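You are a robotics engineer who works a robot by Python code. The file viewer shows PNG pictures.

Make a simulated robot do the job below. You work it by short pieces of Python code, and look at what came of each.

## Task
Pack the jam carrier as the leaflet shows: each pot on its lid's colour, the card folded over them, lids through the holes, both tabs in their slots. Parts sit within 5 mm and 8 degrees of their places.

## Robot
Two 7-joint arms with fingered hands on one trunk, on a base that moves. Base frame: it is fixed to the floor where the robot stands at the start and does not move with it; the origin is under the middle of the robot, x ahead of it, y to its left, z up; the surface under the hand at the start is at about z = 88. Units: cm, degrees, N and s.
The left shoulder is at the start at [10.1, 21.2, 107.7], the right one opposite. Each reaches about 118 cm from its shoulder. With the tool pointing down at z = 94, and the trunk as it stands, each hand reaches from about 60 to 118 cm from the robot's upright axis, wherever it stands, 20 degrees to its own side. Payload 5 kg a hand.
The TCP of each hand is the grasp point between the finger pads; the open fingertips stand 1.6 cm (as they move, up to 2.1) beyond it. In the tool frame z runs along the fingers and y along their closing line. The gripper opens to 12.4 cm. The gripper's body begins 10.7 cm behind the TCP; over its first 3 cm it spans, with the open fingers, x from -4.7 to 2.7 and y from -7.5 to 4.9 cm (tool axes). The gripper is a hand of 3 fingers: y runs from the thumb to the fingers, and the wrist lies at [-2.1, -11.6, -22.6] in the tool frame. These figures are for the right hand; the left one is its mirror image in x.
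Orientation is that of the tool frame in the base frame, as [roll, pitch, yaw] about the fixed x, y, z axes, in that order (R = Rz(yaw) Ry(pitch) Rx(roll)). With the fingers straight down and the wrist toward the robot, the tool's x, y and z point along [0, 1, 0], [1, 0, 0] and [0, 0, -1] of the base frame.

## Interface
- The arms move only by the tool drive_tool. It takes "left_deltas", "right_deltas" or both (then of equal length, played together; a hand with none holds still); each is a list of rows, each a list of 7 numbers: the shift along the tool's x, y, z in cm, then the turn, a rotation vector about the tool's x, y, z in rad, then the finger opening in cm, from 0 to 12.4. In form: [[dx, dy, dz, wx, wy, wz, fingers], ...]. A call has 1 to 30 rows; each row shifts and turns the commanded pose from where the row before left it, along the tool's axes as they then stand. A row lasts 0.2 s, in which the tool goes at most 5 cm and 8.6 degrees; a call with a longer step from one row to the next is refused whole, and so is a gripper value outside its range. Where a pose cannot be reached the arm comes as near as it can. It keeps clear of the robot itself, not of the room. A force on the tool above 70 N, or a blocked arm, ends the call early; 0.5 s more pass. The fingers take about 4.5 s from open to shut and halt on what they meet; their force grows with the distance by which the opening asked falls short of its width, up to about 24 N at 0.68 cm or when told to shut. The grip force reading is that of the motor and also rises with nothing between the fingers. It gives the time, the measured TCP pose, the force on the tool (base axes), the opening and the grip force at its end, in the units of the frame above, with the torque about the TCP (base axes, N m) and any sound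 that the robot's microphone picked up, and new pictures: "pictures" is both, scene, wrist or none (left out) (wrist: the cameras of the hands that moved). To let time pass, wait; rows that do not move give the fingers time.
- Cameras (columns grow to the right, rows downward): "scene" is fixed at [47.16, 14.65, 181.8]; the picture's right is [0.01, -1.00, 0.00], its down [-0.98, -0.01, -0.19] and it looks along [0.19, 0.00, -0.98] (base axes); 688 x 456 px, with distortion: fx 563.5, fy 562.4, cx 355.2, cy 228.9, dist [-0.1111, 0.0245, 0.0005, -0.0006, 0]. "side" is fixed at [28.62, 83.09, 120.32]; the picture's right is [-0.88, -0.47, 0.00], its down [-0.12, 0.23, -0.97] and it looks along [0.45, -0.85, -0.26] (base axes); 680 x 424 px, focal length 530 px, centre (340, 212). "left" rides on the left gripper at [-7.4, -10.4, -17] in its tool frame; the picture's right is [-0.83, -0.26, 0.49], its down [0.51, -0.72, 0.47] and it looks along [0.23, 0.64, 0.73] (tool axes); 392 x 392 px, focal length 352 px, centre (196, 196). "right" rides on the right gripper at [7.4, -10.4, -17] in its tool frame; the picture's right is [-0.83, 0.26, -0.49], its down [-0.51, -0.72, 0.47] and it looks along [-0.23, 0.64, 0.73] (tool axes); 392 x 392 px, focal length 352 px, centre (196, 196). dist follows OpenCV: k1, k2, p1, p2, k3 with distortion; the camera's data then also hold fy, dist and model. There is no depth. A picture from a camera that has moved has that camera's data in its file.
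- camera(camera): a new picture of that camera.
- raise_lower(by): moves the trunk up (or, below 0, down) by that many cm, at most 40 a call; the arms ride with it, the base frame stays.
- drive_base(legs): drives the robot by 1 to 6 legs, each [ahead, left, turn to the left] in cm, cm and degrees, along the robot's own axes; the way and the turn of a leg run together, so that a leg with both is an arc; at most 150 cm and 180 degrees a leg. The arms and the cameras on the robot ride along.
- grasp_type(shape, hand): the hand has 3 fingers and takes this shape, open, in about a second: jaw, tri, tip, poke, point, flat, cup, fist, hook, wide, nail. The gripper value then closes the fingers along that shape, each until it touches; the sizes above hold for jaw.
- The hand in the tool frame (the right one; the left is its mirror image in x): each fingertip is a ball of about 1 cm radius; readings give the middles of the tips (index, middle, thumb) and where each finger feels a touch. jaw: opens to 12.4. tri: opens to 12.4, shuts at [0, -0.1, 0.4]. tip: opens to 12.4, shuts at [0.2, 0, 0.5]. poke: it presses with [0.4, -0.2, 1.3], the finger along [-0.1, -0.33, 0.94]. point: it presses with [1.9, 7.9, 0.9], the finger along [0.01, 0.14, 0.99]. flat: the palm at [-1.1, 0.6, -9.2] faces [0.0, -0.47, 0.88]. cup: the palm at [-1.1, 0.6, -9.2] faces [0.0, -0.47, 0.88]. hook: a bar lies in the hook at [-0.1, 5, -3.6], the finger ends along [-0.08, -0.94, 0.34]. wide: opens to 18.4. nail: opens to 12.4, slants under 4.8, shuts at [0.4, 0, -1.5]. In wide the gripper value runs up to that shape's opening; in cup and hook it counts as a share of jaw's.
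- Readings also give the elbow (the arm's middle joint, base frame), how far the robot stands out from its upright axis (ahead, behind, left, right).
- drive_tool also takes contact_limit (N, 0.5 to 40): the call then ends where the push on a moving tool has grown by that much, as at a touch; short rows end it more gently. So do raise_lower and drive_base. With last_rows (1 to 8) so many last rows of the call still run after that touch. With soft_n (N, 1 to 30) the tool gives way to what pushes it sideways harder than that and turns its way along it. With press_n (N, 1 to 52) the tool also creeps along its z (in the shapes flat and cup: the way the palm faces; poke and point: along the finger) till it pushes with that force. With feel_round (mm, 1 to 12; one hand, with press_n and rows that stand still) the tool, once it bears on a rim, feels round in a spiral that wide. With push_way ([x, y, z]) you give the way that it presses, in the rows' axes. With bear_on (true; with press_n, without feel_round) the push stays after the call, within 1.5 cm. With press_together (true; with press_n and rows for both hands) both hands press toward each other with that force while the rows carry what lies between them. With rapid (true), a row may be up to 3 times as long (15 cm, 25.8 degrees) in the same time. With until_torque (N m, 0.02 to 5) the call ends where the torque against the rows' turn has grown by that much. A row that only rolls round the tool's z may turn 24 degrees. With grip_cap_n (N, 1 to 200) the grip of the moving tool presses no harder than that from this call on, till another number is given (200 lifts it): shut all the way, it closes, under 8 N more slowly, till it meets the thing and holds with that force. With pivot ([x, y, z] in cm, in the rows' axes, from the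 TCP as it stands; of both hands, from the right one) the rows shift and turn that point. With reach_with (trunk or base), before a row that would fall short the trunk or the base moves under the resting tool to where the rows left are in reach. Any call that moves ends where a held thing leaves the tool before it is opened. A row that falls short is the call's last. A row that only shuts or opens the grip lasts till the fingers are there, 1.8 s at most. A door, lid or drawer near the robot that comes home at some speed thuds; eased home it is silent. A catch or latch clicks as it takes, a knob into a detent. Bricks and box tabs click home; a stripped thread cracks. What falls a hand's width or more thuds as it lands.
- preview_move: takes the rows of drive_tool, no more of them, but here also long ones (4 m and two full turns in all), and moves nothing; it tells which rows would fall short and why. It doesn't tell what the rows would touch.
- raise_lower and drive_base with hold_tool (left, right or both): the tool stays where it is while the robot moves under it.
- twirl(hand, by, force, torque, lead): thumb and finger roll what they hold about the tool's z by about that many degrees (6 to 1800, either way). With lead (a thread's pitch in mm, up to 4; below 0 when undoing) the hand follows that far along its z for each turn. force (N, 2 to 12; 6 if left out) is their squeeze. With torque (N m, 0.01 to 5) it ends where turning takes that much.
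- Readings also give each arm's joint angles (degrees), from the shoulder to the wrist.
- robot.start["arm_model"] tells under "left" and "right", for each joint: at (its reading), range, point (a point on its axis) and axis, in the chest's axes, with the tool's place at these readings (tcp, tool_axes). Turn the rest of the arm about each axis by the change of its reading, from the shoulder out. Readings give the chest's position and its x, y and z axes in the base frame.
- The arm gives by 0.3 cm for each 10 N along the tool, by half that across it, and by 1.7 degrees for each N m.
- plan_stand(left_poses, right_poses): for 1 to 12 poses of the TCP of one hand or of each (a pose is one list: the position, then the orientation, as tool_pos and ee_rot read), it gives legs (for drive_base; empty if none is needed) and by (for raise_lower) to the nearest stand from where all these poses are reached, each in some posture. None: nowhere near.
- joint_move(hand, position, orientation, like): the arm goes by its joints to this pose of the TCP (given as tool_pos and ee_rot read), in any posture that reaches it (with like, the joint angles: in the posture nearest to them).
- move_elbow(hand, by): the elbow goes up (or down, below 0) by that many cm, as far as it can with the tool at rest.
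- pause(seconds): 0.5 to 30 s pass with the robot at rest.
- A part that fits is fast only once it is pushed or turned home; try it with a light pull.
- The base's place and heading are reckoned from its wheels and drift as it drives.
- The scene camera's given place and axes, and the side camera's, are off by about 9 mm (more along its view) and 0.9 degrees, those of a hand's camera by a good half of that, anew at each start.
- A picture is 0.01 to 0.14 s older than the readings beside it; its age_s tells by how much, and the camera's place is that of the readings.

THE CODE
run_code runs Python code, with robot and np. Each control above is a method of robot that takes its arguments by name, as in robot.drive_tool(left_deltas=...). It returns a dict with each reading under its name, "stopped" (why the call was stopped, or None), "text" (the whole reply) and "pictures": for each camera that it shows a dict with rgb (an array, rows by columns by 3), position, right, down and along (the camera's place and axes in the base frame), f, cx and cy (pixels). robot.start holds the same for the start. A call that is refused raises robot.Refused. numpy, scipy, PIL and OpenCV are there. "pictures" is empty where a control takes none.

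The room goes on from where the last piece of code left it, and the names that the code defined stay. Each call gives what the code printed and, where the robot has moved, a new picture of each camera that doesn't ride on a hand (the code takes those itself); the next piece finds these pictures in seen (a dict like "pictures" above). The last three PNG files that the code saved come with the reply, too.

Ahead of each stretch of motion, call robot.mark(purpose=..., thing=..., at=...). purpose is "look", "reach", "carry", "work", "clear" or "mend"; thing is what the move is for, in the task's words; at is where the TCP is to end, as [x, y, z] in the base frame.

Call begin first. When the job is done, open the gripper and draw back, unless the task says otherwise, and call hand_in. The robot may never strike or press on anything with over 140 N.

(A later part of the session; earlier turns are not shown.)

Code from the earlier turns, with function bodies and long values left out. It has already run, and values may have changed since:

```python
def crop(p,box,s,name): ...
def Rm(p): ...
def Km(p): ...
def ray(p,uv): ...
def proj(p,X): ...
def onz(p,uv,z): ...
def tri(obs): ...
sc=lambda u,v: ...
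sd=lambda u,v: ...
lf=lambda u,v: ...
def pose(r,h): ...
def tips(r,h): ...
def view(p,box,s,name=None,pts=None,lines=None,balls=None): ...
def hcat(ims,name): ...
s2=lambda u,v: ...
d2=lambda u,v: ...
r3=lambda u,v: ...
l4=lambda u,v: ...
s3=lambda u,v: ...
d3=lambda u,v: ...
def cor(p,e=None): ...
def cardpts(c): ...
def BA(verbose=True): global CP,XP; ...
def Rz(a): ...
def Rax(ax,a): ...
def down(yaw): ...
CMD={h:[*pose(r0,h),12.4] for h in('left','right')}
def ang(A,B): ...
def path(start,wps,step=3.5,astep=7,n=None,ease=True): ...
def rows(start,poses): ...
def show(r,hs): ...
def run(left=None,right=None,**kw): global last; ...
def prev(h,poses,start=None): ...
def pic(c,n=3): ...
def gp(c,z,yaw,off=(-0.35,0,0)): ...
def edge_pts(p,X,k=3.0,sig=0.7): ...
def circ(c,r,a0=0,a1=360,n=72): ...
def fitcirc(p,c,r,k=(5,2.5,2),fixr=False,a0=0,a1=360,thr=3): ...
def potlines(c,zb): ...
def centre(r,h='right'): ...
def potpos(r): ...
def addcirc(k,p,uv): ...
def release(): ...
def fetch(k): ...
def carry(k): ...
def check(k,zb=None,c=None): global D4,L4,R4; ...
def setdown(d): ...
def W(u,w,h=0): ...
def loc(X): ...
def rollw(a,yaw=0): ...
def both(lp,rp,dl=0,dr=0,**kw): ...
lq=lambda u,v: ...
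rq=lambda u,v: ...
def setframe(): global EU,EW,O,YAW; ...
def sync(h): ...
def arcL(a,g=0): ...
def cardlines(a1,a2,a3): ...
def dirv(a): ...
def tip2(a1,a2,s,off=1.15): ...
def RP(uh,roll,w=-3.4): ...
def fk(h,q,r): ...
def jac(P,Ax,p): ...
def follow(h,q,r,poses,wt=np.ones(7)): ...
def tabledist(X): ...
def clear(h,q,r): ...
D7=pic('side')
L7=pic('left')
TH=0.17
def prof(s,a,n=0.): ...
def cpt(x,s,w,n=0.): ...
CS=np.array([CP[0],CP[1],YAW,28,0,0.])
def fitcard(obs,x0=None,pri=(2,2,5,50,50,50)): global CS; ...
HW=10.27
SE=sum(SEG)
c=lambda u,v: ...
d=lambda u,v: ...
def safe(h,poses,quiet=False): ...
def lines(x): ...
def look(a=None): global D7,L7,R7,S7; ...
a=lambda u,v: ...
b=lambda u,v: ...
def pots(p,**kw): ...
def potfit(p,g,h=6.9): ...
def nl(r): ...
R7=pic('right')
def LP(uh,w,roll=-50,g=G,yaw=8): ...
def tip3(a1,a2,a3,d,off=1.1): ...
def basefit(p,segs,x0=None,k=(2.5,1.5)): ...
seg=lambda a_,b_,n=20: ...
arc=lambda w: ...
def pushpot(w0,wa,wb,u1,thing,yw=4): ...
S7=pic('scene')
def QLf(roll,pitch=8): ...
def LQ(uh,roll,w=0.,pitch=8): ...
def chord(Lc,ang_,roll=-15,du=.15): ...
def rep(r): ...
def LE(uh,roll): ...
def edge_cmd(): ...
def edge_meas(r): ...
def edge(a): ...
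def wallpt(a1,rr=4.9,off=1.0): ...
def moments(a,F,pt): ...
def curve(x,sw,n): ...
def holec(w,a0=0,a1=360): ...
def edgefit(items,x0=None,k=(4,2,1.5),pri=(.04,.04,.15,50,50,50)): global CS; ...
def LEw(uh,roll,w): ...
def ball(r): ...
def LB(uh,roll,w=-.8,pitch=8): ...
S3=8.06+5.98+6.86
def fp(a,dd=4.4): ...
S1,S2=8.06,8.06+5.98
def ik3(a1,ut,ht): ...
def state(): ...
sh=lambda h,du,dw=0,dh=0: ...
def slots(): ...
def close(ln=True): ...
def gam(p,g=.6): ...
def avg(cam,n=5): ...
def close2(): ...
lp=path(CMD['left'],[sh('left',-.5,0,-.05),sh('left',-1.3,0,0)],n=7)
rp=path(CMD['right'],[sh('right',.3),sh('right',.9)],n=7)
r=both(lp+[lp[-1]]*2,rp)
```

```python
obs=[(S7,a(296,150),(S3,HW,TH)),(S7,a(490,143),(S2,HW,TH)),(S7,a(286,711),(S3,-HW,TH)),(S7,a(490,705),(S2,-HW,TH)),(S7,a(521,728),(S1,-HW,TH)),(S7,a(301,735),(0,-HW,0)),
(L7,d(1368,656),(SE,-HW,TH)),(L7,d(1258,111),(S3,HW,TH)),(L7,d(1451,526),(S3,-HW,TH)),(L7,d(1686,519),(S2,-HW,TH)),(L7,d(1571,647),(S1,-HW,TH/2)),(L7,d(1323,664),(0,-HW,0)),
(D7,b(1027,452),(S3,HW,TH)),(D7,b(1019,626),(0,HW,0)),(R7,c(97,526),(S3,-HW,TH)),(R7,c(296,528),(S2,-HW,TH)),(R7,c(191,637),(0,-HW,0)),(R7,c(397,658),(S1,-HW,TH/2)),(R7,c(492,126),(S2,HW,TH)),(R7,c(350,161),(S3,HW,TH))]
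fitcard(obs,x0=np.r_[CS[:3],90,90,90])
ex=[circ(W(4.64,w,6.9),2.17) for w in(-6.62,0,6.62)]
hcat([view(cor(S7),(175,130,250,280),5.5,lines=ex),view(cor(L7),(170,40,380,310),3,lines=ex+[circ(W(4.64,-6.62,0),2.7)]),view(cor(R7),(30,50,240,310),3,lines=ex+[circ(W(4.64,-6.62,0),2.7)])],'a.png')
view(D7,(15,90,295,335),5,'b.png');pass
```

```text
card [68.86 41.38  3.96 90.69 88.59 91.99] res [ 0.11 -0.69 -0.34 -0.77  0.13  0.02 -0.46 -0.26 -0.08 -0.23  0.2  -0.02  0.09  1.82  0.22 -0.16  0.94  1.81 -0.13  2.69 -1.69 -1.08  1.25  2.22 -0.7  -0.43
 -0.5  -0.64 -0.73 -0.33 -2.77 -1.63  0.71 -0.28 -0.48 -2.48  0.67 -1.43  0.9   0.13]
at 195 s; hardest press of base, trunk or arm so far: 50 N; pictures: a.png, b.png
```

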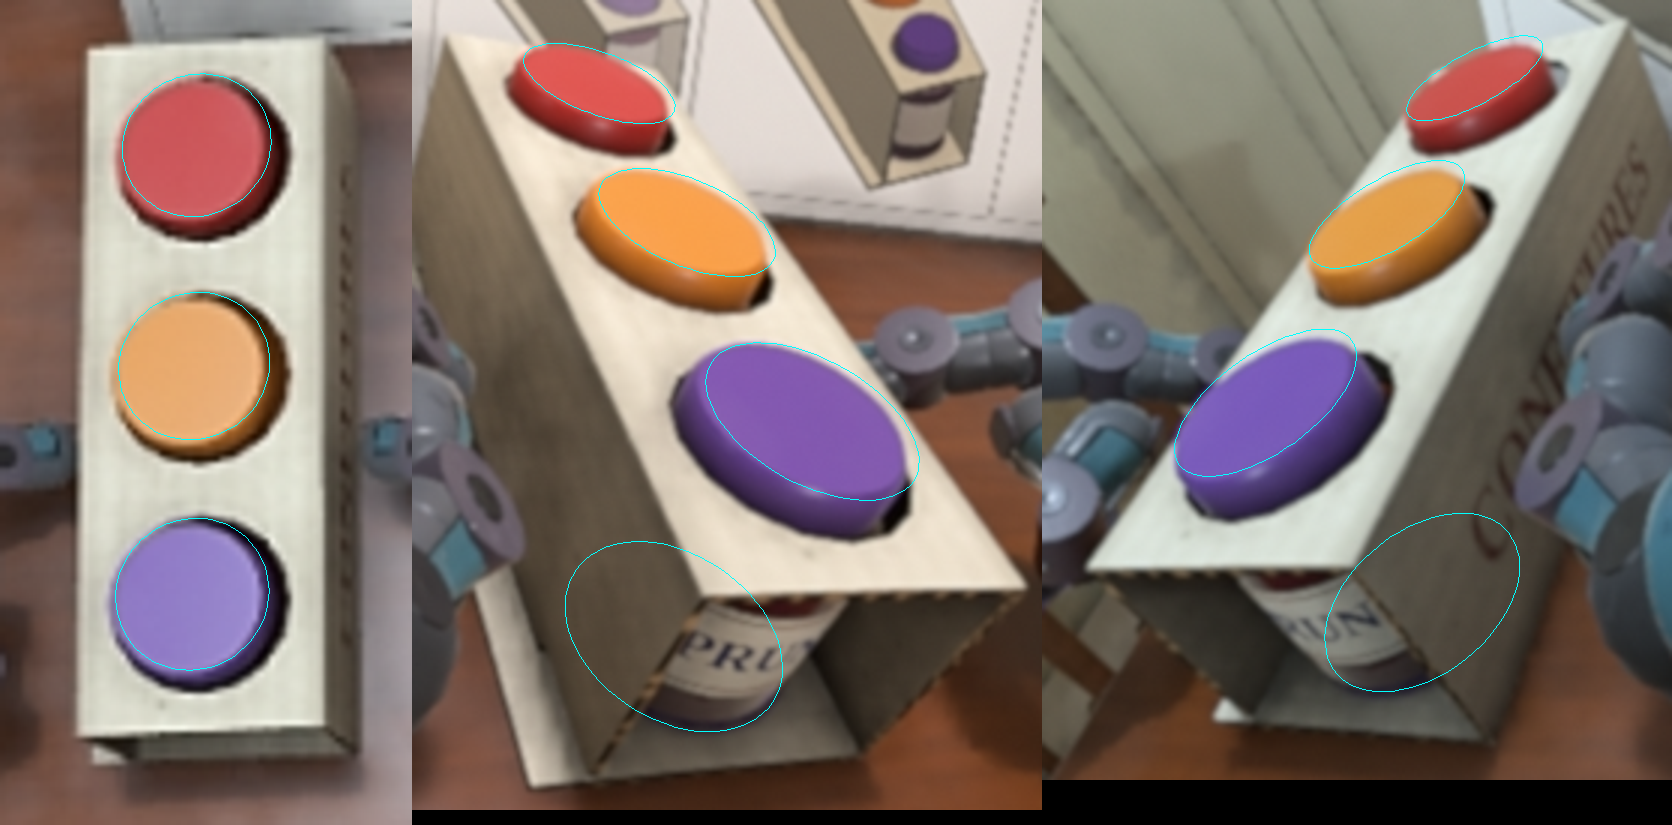

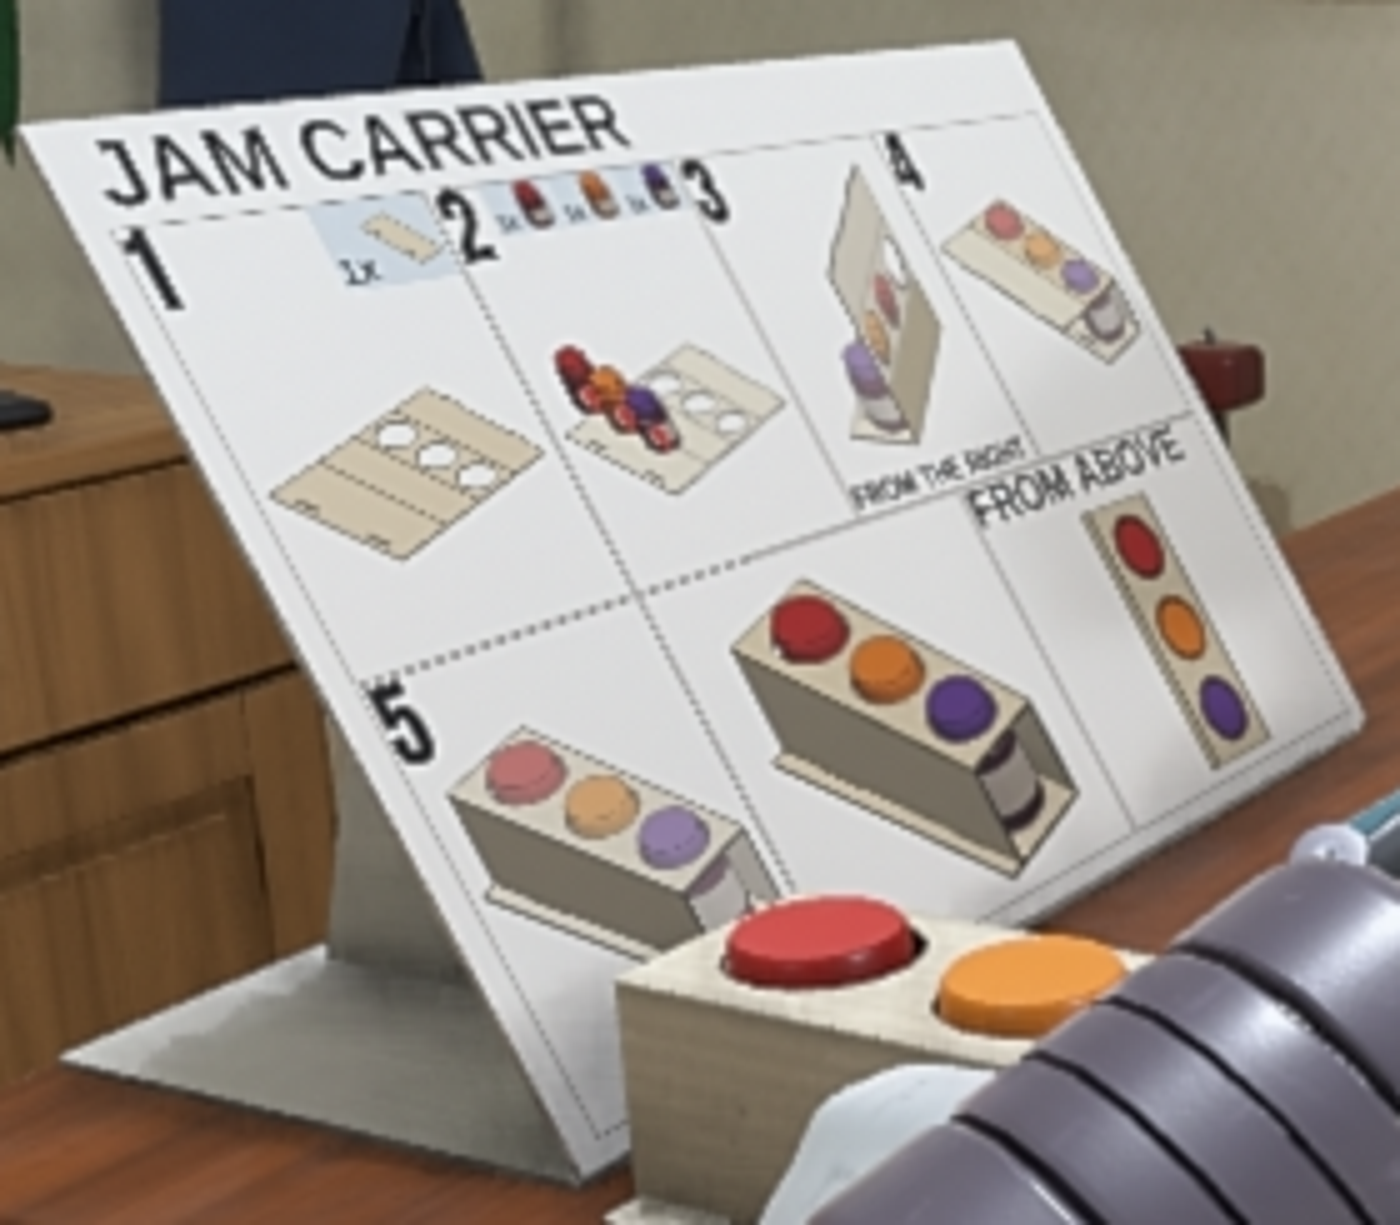

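```python
lp=path(CMD['left'],[sh('left',-3,-.3,3),sh('left',-8,-4,14)],n=8)
rp=path(CMD['right'],[sh('right',3,-.3,3),sh('right',12,-3,13)],n=8)
ok=min(safe('left',lp),safe('right',rp))
pv=robot.preview_move(left_deltas=rows(CMD['left'],lp),right_deltas=rows(CMD['right'],rp));print(pv['text'][:400])
assert ok>3
robot.mark(purpose='clear',thing='jam carrier',at=list(lp[-1][0]))
r=both(lp,rp);rep(r)
if not r['stopped']:
    robot.grasp_type(shape='jaw',hand='left');last=robot.grasp_type(shape='jaw',hand='right')
print(last['left_width'],last['right_width'],last.get('heard'))
S7=pic('scene');D7=pic('side')
hcat([view(cor(D7),(115,250,320,385),6),view(cor(S7),(175,130,250,280),5.4,lines=ex+lines(CS))],'a.png')
```

```text
left min table clearance 16.9 end q [ 19.73  72.38  45.45 108.72 108.09 -71.03  32.09] elbow [ 4.03 67.45 95.38] wrist [ 42.28  66.35 117.69]
right min table clearance 8.3 end q [138.51  37.38 -93.34 127.1   49.29 -42.1  127.45] elbow [ 44.17 -47.57 115.71] wrist [ 48.42  -3.49 114.37]
every row is in reach
left fingertips at the last pose, as now bent (base frame): [[63.0, 49.6, 104.9], [53.7, 56.0, 107.3], [58.8, 51.3, 107.5]]
right fingertips at the last pose, as now bent (base frame): [[65.4, 19.2, 104.8], [57.6, 10.7, 106.1], [61.6, 16.4, 107.0]]
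t 196.6 stopped None {}
left [ 55.12  50.2  103.55] err [-0.46  0.3  -0.01] 0.27 F [-0.1, -0.3, -0.3] T [-0.02, -0.01, 0.0] w 0.0 gf 0.1 tips [[-1.92, 7.73, -0.05], [1.34, -0.92, -6.86], [-2.29, 3.65, -3.26]] J [19.3, 71.4, 46.2, 109.1, 107.5, -71.8, 31.9]
right [ 57.75  17.23 103.14] err [-0.12 -0.08 -0.03] 0.23 F [0.2, 0.9, 0.1] T [0.01, 0.01, -0.02] w 11.9 gf 0.0 tips [[1.89, 7.66, 0.09], [-1.44, -0.94, -7.02], [2.31, 3.68, -3.22]] J [137.6, 37.4, -93.0, 127.4, 48.2, -42.6, 127.9]
F local [ 0.29 -0.12 -0.3 ] tip [-8.71 -5.33 16.84] []
12.04 11.59 None
at 199 s; hardest press of base, trunk or arm so far: 50 N; pictures: scene, side, a.png
```

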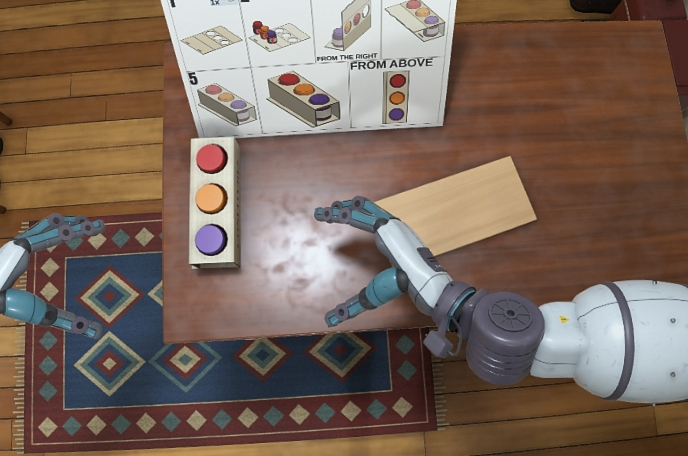

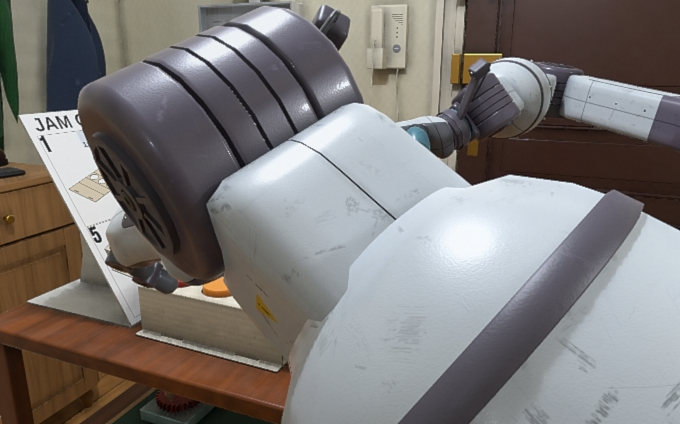

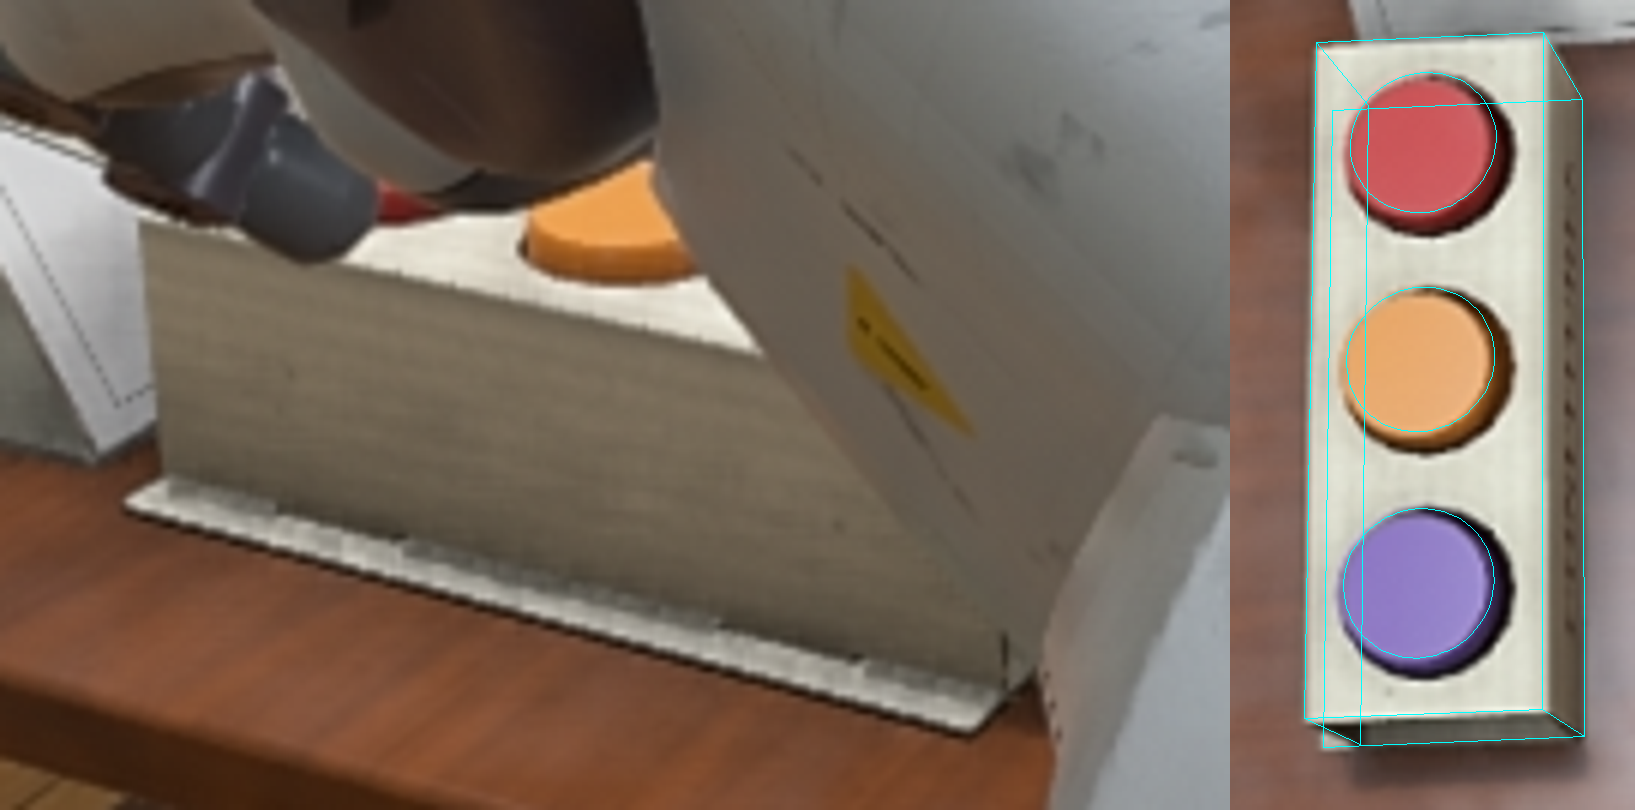

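Request:
hand_in()

```text
Handed in.
```

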